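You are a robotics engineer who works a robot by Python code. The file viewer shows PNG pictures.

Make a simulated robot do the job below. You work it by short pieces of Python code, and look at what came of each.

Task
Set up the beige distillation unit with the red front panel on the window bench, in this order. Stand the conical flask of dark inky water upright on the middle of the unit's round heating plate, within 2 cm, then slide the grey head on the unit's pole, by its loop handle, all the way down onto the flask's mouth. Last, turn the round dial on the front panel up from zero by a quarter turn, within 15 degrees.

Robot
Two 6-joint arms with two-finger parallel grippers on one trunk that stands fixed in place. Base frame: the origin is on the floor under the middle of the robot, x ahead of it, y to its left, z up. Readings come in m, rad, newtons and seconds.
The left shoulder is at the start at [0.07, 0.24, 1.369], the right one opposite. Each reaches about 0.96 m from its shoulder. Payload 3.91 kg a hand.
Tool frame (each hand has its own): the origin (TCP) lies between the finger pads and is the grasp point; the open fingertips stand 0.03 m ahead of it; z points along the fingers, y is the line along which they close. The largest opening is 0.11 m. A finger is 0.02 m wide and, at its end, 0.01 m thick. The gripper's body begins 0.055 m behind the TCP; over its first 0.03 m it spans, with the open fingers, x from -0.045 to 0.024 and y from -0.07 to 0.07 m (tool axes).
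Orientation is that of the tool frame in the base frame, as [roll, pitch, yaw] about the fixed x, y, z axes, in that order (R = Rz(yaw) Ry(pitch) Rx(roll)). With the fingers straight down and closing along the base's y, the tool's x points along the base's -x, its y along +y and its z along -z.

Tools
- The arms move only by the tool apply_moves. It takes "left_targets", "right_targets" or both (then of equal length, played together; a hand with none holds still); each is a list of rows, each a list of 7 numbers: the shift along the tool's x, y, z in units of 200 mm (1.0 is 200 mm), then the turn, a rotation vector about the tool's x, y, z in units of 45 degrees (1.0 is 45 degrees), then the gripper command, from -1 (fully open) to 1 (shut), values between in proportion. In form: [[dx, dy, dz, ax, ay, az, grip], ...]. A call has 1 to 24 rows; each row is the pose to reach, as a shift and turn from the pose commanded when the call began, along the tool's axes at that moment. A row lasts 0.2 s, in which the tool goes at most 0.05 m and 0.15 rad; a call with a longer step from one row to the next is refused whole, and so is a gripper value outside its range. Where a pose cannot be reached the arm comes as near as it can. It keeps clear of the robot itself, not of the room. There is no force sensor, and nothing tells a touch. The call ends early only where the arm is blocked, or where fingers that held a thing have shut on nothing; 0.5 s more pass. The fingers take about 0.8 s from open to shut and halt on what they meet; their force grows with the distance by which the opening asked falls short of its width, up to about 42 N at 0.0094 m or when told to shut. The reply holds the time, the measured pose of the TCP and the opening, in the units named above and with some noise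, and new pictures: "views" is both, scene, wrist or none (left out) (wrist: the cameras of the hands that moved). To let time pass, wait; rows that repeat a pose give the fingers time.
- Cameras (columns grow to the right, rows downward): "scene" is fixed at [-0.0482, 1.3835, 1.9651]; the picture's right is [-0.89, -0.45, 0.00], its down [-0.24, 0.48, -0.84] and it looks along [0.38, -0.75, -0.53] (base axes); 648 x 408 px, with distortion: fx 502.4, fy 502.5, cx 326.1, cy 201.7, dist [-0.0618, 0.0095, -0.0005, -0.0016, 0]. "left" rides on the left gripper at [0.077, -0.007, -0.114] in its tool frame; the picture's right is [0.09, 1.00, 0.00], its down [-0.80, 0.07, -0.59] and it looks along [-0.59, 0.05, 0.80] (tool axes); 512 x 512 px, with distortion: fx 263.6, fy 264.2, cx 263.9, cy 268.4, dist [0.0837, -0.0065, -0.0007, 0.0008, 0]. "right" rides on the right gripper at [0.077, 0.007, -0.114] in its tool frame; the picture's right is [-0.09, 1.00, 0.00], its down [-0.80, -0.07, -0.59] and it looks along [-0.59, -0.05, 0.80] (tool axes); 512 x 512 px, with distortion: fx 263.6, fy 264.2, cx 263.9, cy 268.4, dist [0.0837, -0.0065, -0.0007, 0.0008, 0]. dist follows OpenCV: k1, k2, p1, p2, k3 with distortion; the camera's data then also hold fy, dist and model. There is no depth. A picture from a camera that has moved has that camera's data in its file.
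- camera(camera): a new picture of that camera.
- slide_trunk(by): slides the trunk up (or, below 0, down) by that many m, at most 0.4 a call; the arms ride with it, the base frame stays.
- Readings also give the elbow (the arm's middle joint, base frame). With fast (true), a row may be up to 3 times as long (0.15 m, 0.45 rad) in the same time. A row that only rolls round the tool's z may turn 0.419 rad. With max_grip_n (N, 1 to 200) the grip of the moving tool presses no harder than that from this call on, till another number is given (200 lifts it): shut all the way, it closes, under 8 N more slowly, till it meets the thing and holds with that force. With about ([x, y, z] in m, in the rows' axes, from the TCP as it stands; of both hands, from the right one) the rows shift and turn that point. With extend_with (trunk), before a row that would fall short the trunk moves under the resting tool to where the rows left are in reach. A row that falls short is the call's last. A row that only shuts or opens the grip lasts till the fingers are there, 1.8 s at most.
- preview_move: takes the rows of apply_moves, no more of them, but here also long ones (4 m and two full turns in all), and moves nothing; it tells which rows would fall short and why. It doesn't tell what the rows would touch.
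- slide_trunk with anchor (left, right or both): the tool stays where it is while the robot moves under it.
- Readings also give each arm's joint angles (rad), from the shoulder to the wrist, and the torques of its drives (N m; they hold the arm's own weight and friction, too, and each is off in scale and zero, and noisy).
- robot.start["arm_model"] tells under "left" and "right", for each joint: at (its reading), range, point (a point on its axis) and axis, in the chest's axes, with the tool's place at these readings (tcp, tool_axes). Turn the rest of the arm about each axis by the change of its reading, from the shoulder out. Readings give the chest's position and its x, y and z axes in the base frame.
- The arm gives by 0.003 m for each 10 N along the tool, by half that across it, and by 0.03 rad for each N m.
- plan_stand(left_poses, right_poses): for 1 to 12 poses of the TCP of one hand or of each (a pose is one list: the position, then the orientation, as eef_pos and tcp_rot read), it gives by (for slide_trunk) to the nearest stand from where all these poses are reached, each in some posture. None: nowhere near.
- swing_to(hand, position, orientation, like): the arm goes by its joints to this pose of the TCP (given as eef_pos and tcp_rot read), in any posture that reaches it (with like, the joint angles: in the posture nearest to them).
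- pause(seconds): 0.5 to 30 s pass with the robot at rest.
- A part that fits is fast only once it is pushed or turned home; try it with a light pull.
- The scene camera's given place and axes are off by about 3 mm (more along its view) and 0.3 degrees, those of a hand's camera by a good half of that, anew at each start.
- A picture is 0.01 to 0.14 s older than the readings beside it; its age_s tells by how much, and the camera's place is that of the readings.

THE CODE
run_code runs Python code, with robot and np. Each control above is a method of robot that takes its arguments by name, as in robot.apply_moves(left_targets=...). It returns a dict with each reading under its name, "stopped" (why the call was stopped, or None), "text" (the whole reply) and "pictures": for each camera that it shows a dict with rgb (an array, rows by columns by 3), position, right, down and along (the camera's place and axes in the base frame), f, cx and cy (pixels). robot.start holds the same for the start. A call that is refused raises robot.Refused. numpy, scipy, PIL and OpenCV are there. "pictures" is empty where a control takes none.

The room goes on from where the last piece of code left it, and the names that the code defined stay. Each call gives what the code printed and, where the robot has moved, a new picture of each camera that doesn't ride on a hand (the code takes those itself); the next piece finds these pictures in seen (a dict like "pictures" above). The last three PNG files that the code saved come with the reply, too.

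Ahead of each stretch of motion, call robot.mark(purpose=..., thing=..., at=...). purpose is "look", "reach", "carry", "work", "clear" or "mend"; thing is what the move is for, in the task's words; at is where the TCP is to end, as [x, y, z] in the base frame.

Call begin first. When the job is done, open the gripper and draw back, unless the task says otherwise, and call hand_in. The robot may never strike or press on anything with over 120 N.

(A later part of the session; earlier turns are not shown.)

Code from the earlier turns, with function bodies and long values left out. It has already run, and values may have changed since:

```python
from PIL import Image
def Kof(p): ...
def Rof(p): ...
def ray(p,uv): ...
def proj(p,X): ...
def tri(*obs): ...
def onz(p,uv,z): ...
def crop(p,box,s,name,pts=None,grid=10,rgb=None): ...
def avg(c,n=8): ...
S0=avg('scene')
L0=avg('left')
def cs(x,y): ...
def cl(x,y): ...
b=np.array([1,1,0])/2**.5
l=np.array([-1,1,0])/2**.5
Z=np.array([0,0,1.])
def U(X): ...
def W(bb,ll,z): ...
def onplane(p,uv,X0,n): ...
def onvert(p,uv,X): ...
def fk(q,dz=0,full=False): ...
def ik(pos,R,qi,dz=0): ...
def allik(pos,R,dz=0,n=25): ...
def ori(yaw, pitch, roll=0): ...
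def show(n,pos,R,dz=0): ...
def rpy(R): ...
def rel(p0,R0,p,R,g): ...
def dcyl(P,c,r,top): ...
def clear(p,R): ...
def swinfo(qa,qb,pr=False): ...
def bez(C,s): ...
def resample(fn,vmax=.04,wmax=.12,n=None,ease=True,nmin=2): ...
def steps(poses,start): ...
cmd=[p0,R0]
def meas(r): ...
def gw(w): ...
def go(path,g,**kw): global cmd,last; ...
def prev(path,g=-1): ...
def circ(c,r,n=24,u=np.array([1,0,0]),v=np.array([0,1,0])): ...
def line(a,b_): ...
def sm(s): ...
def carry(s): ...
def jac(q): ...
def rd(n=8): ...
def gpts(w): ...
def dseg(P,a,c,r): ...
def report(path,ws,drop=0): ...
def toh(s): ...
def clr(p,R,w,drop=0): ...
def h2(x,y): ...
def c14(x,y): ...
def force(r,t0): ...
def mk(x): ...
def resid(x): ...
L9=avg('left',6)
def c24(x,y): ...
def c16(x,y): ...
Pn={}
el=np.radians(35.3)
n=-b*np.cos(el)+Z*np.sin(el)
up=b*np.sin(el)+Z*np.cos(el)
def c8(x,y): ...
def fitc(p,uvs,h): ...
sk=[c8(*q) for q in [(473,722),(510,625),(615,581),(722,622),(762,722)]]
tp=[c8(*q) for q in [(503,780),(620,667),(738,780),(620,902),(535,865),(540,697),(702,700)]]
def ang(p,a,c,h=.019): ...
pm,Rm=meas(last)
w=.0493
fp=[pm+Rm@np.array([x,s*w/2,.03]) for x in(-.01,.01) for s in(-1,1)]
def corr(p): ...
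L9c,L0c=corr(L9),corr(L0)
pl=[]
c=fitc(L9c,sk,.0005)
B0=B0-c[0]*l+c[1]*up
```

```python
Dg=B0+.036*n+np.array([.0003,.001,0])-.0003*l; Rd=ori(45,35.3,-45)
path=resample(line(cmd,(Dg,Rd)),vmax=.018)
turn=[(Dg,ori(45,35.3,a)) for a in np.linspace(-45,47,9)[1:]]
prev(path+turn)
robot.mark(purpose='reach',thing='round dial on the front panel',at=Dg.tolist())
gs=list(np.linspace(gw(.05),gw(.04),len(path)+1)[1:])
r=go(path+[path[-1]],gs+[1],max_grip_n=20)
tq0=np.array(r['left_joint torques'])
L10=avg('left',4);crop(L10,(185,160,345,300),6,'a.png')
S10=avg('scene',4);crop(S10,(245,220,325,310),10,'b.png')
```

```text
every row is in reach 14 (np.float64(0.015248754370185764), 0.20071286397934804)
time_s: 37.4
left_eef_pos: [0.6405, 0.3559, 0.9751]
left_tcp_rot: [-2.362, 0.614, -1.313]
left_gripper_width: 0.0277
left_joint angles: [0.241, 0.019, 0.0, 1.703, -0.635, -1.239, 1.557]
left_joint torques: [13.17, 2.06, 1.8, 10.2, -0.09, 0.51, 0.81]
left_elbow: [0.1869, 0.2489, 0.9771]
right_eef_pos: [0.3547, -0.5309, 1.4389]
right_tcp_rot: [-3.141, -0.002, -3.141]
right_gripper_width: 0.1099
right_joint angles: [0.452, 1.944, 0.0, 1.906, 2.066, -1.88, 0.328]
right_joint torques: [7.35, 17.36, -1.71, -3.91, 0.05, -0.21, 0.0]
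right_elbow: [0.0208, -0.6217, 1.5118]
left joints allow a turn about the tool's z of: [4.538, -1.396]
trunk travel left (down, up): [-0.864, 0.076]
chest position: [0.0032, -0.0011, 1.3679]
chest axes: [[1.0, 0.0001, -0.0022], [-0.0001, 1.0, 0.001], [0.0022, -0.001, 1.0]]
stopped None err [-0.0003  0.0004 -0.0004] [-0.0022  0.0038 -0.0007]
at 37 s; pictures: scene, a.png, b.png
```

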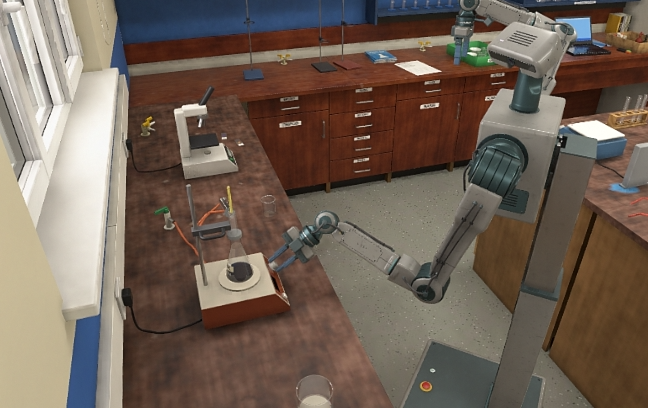

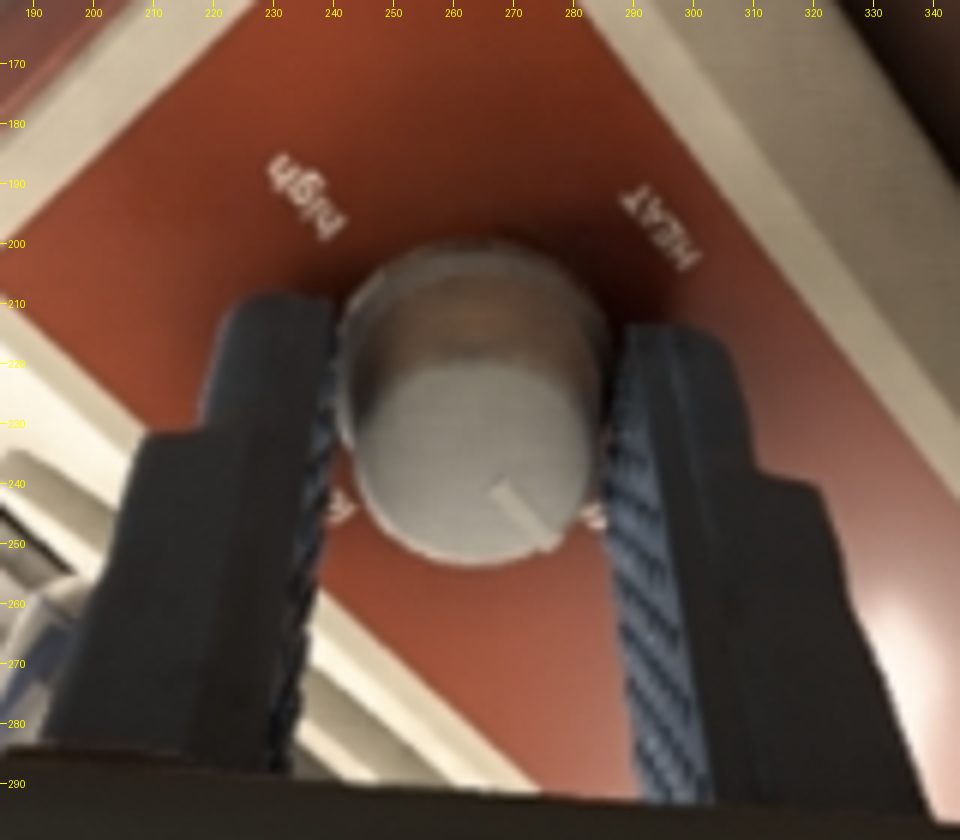

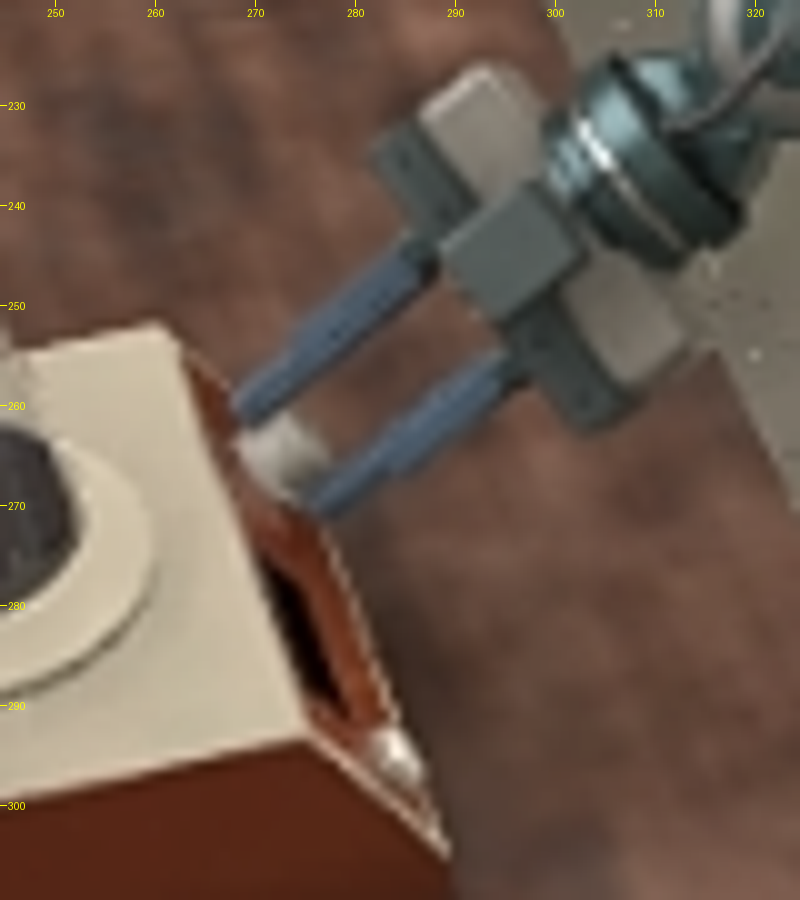

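```python
robot.mark(purpose='work',thing='round dial on the front panel',at=Dg.tolist())
turn=resample(lambda s:(Dg,ori(45,35.3,-45+91*s)),wmax=.148,n=13)
print(steps(turn,cmd))
r=go(turn,1);force(r,tq0)
L11=avg('left',4);crop(L11,(185,160,345,300),6,'a.png')
Image.fromarray(L11['rgb']).resize((1024,1024),Image.LANCZOS).save('b.png')
```

```text
(np.float64(0.0), 0.13810866254911716)
time_s: 40.6
left_eef_pos: [0.6409, 0.3545, 0.9763]
left_tcp_rot: [2.347, 0.606, 2.865]
left_gripper_width: 0.0273
left_joint angles: [0.237, 0.017, 0.0, 1.703, -0.644, -1.234, -0.023]
left_joint torques: [13.42, 1.42, 1.97, 9.66, -0.24, 0.28, 0.59]
left_elbow: [0.1851, 0.2488, 0.9775]
right_eef_pos: [0.3544, -0.531, 1.4389]
right_tcp_rot: [-3.141, -0.002, -3.141]
right_gripper_width: 0.1099
right_joint angles: [0.452, 1.944, 0.0, 1.908, 2.066, -1.881, 0.328]
right_joint torques: [7.52, 17.51, -1.82, -3.95, 0.13, -0.12, 0.07]
right_elbow: [0.0208, -0.6217, 1.5118]
left joints allow a turn about the tool's z of: [2.967, -2.967]
trunk travel left (down, up): [-0.864, 0.076]
chest position: [0.003, -0.0012, 1.3679]
chest axes: [[1.0, 0.0, -0.0021], [0.0, 1.0, 0.0011], [0.0021, -0.0011, 1.0]]
stopped None err [ 0.0001 -0.001   0.0008] [ 0.0001 -0.0034  0.0005]
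force by hand [ 1.375  -0.7243 -0.8101] resid [ 0.1719 -0.1382 -0.1781 -0.39   -0.3736 -0.22  ]
at 41 s; pictures: scene, a.png, b.png
```

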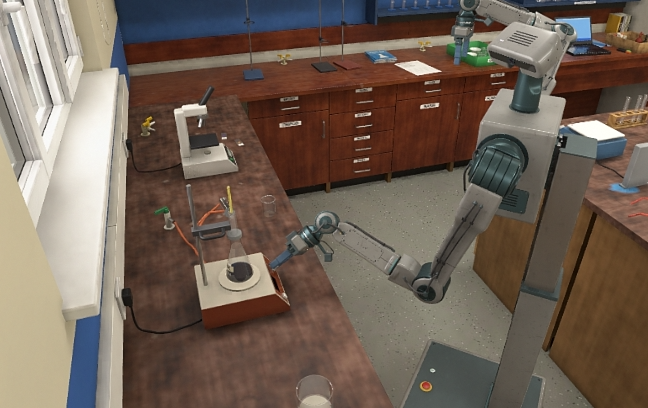

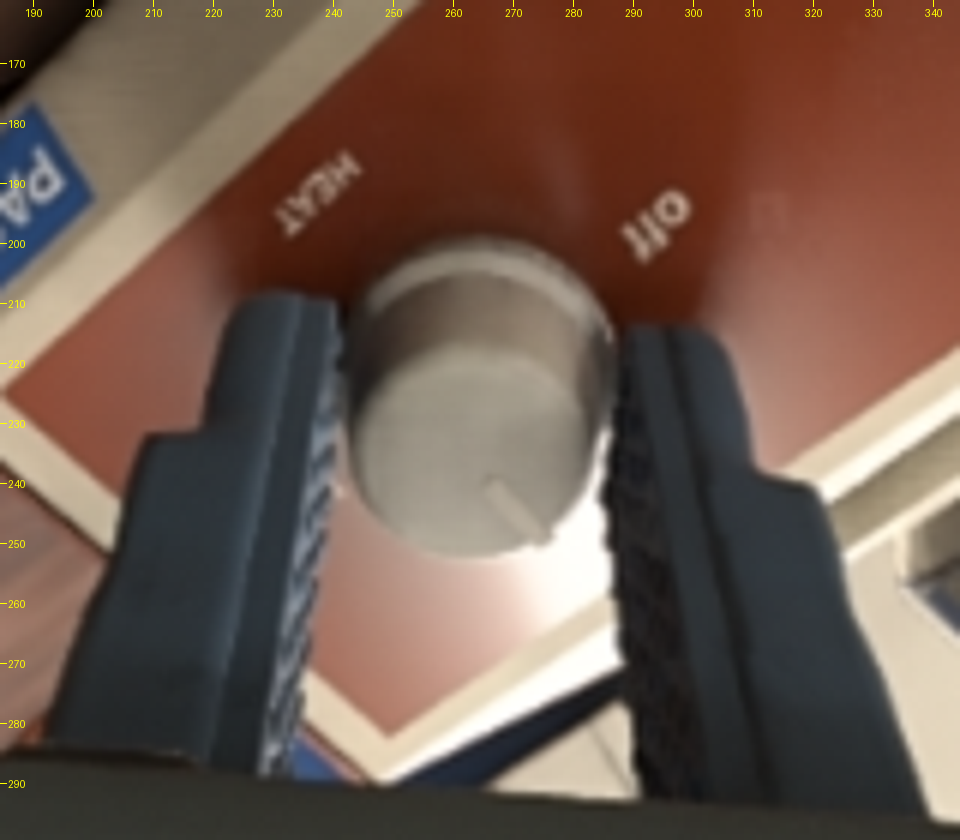

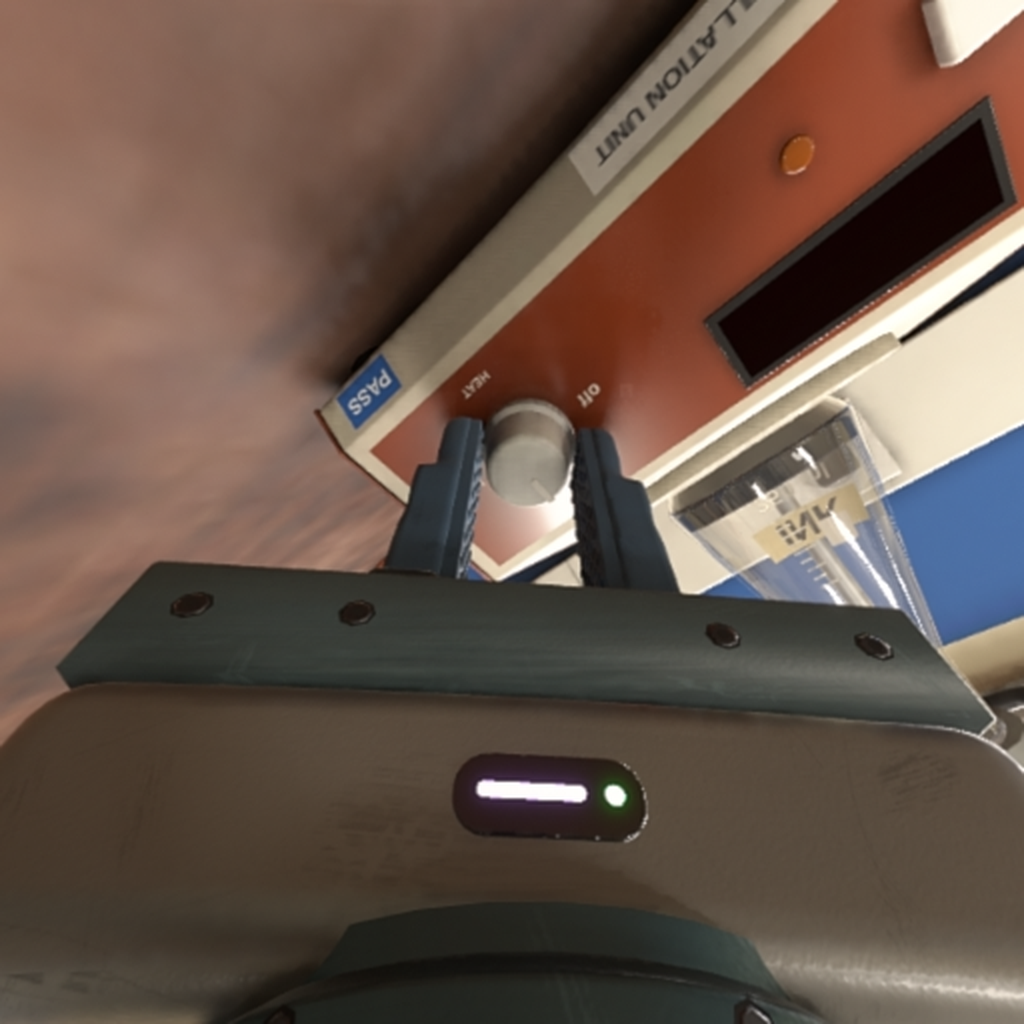

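```python
def c6(x,y): return (185+x/6-.5,160+y/6-.5)
print('pointer before',ang(L10,c6(497,485),c6(555,548)),'after',ang(L11,c6(491,480),c6(547,543)))
End=Dg+.14*n+.04*l
Re=cmd[1]
back=resample(lambda s:(bez([Dg,Dg+.08*n,End],s),Re),vmax=.025)
prev(back)
robot.mark(purpose='clear',thing='round dial on the front panel',at=End.tolist())
r=go([(Dg,Re)]+back,[gw(.05)]+list(np.linspace(gw(.05),-1,len(back))))
L12=avg('left',6);Image.fromarray(L12['rgb']).resize((1024,1024),Image.LANCZOS).save('a.png')
u,v=proj(L12,B0+.01*n)[0].round().astype(int);print(u,v)
crop(L12,(u-40,v-40,u+40,v+40),11,'b.png')
S12=avg('scene',6)
crop(S12,(175,170,325,320),7,'c.png',pts=proj(S12,circ(W(0,0,.9945),.04)))
```

```text
pointer before 1.0890653284452925 after 92.83825779276393
every row is in reach 8 (np.float64(0.022729936832133067), 0.0)
time_s: 43.3
left_eef_pos: [0.53, 0.3015, 1.057]
left_tcp_rot: [2.351, 0.602, 2.871]
left_gripper_width: 0.1096
left_joint angles: [0.077, -0.197, 0.0, 2.142, -0.773, -1.395, -0.278]
left_joint torques: [8.6, -1.86, 1.96, 9.22, -0.3, 0.67, 0.61]
left_elbow: [0.1214, 0.16, 0.9709]
right_eef_pos: [0.354, -0.5314, 1.4387]
right_tcp_rot: [3.14, -0.002, -3.141]
right_gripper_width: 0.1099
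right_joint angles: [0.449, 1.948, 0.0, 1.908, 2.07, -1.876, 0.326]
right_joint torques: [6.34, 18.05, -1.92, -3.79, 0.09, -0.04, 0.02]
right_elbow: [0.0241, -0.6198, 1.5131]
left joints allow a turn about the tool's z of: [2.618, -3.142]
trunk travel left (down, up): [-0.864, 0.076]
chest position: [0.0011, -0.0018, 1.3683]
chest axes: [[1.0, 0.0, -0.0014], [0.0, 1.0, 0.0018], [0.0014, -0.0018, 1.0]]
stopped None err [-0.0017 -0.0015  0.0006] [-0.0019  0.0014  0.0043]
237 192
at 43 s; pictures: scene, a.png, b.png, c.png
```

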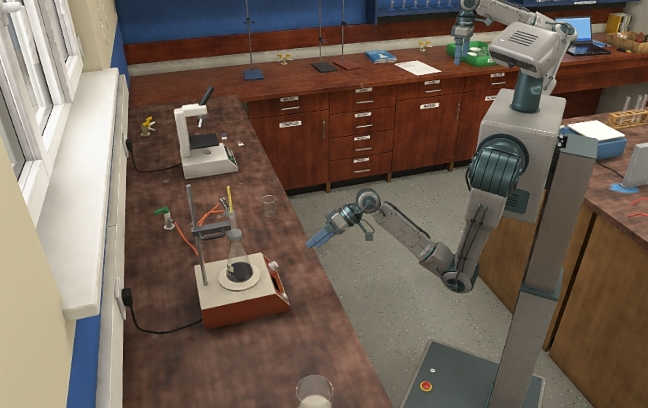

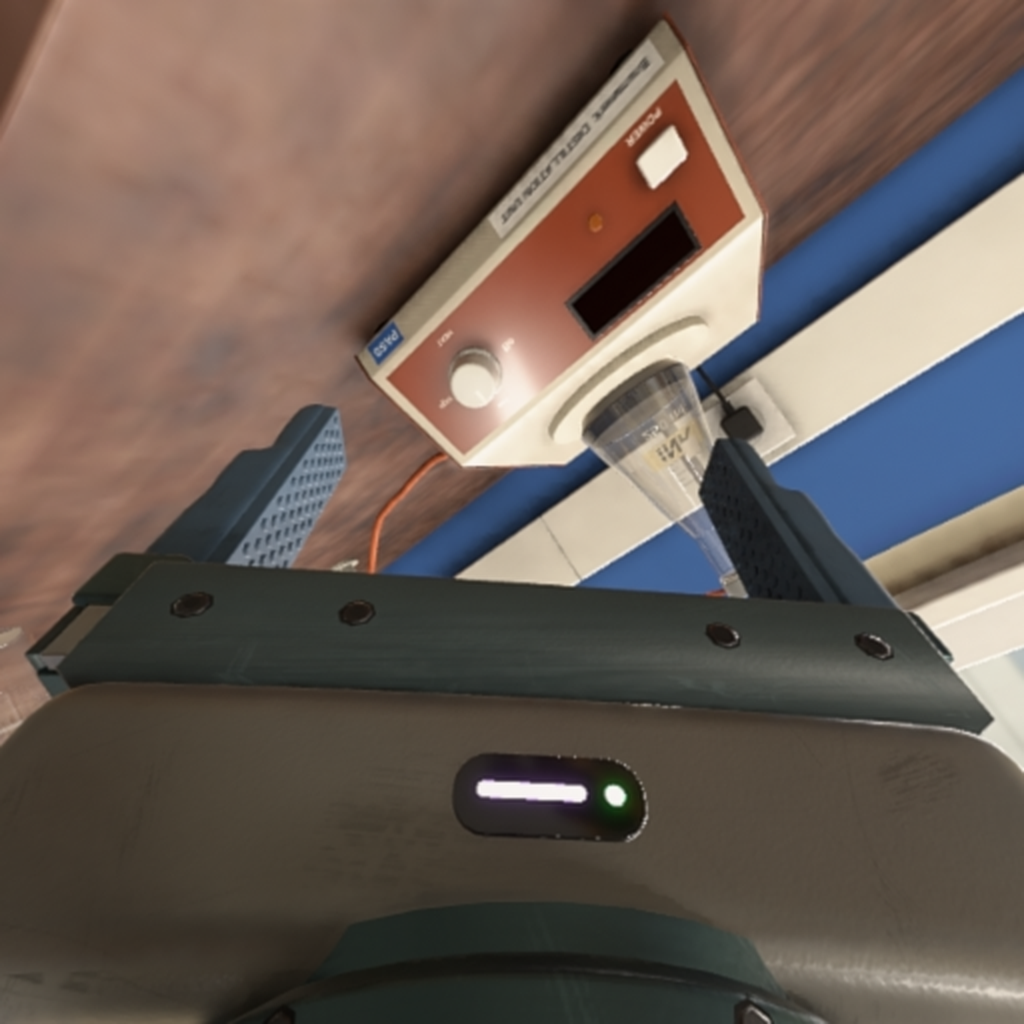

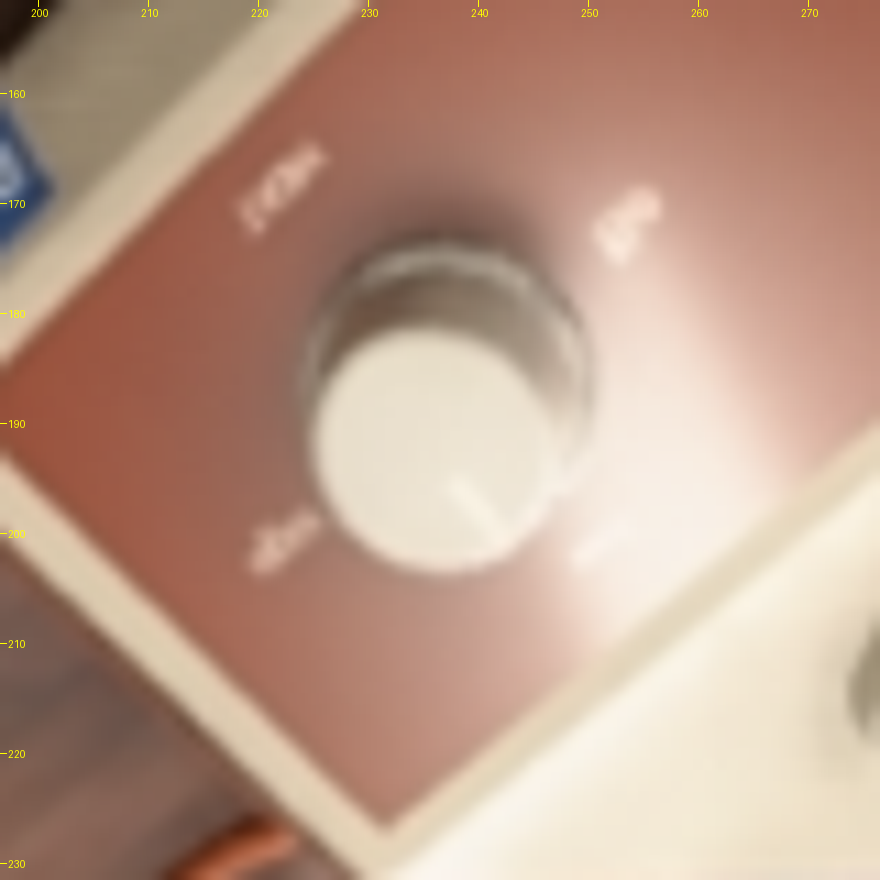

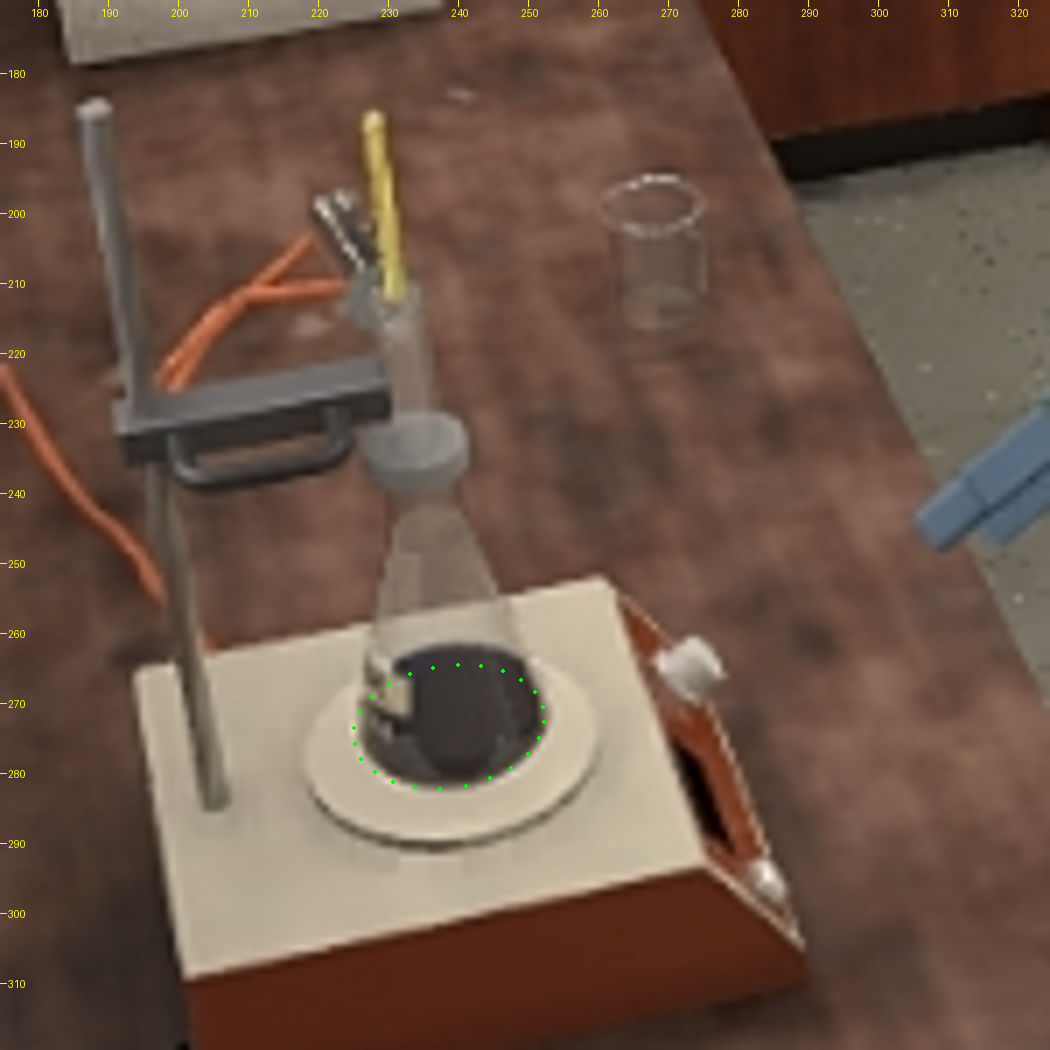

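```python
def c11(x,y): return (u-40+x/11-.5,v-40+y/11-.5)
print('pointer',ang(L12,c11(455,484),c11(505,543)))
Lc=corr(L12)
pts=np.r_[circ(W(0,0,.99),.061,40),circ(W(0,0,.993),.04),[W(0,0,z) for z in np.linspace(1,1.13,10)]]
crop(L12,(265,145,385,300),7,'a.png',pts=proj(Lc,pts))
```

```text
pointer 93.11244386235434
at 43 s; pictures: a.png
```

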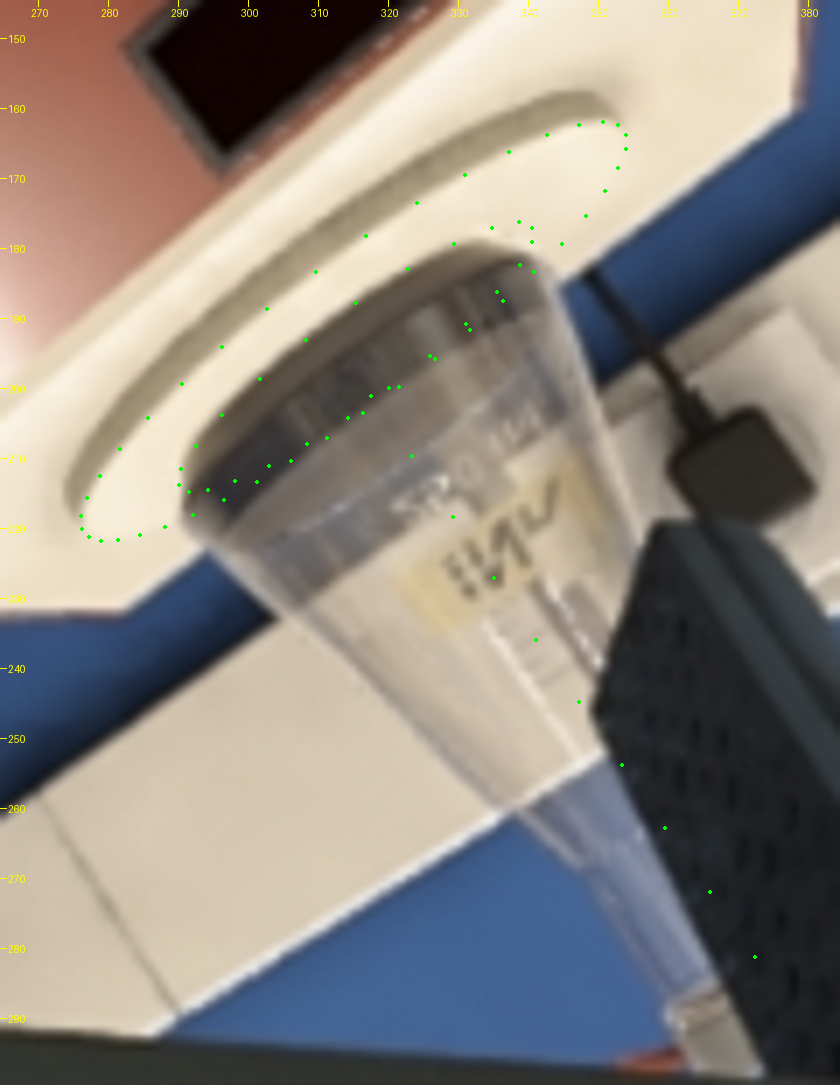

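Request:
hand_in()

```text
Handed in.
```

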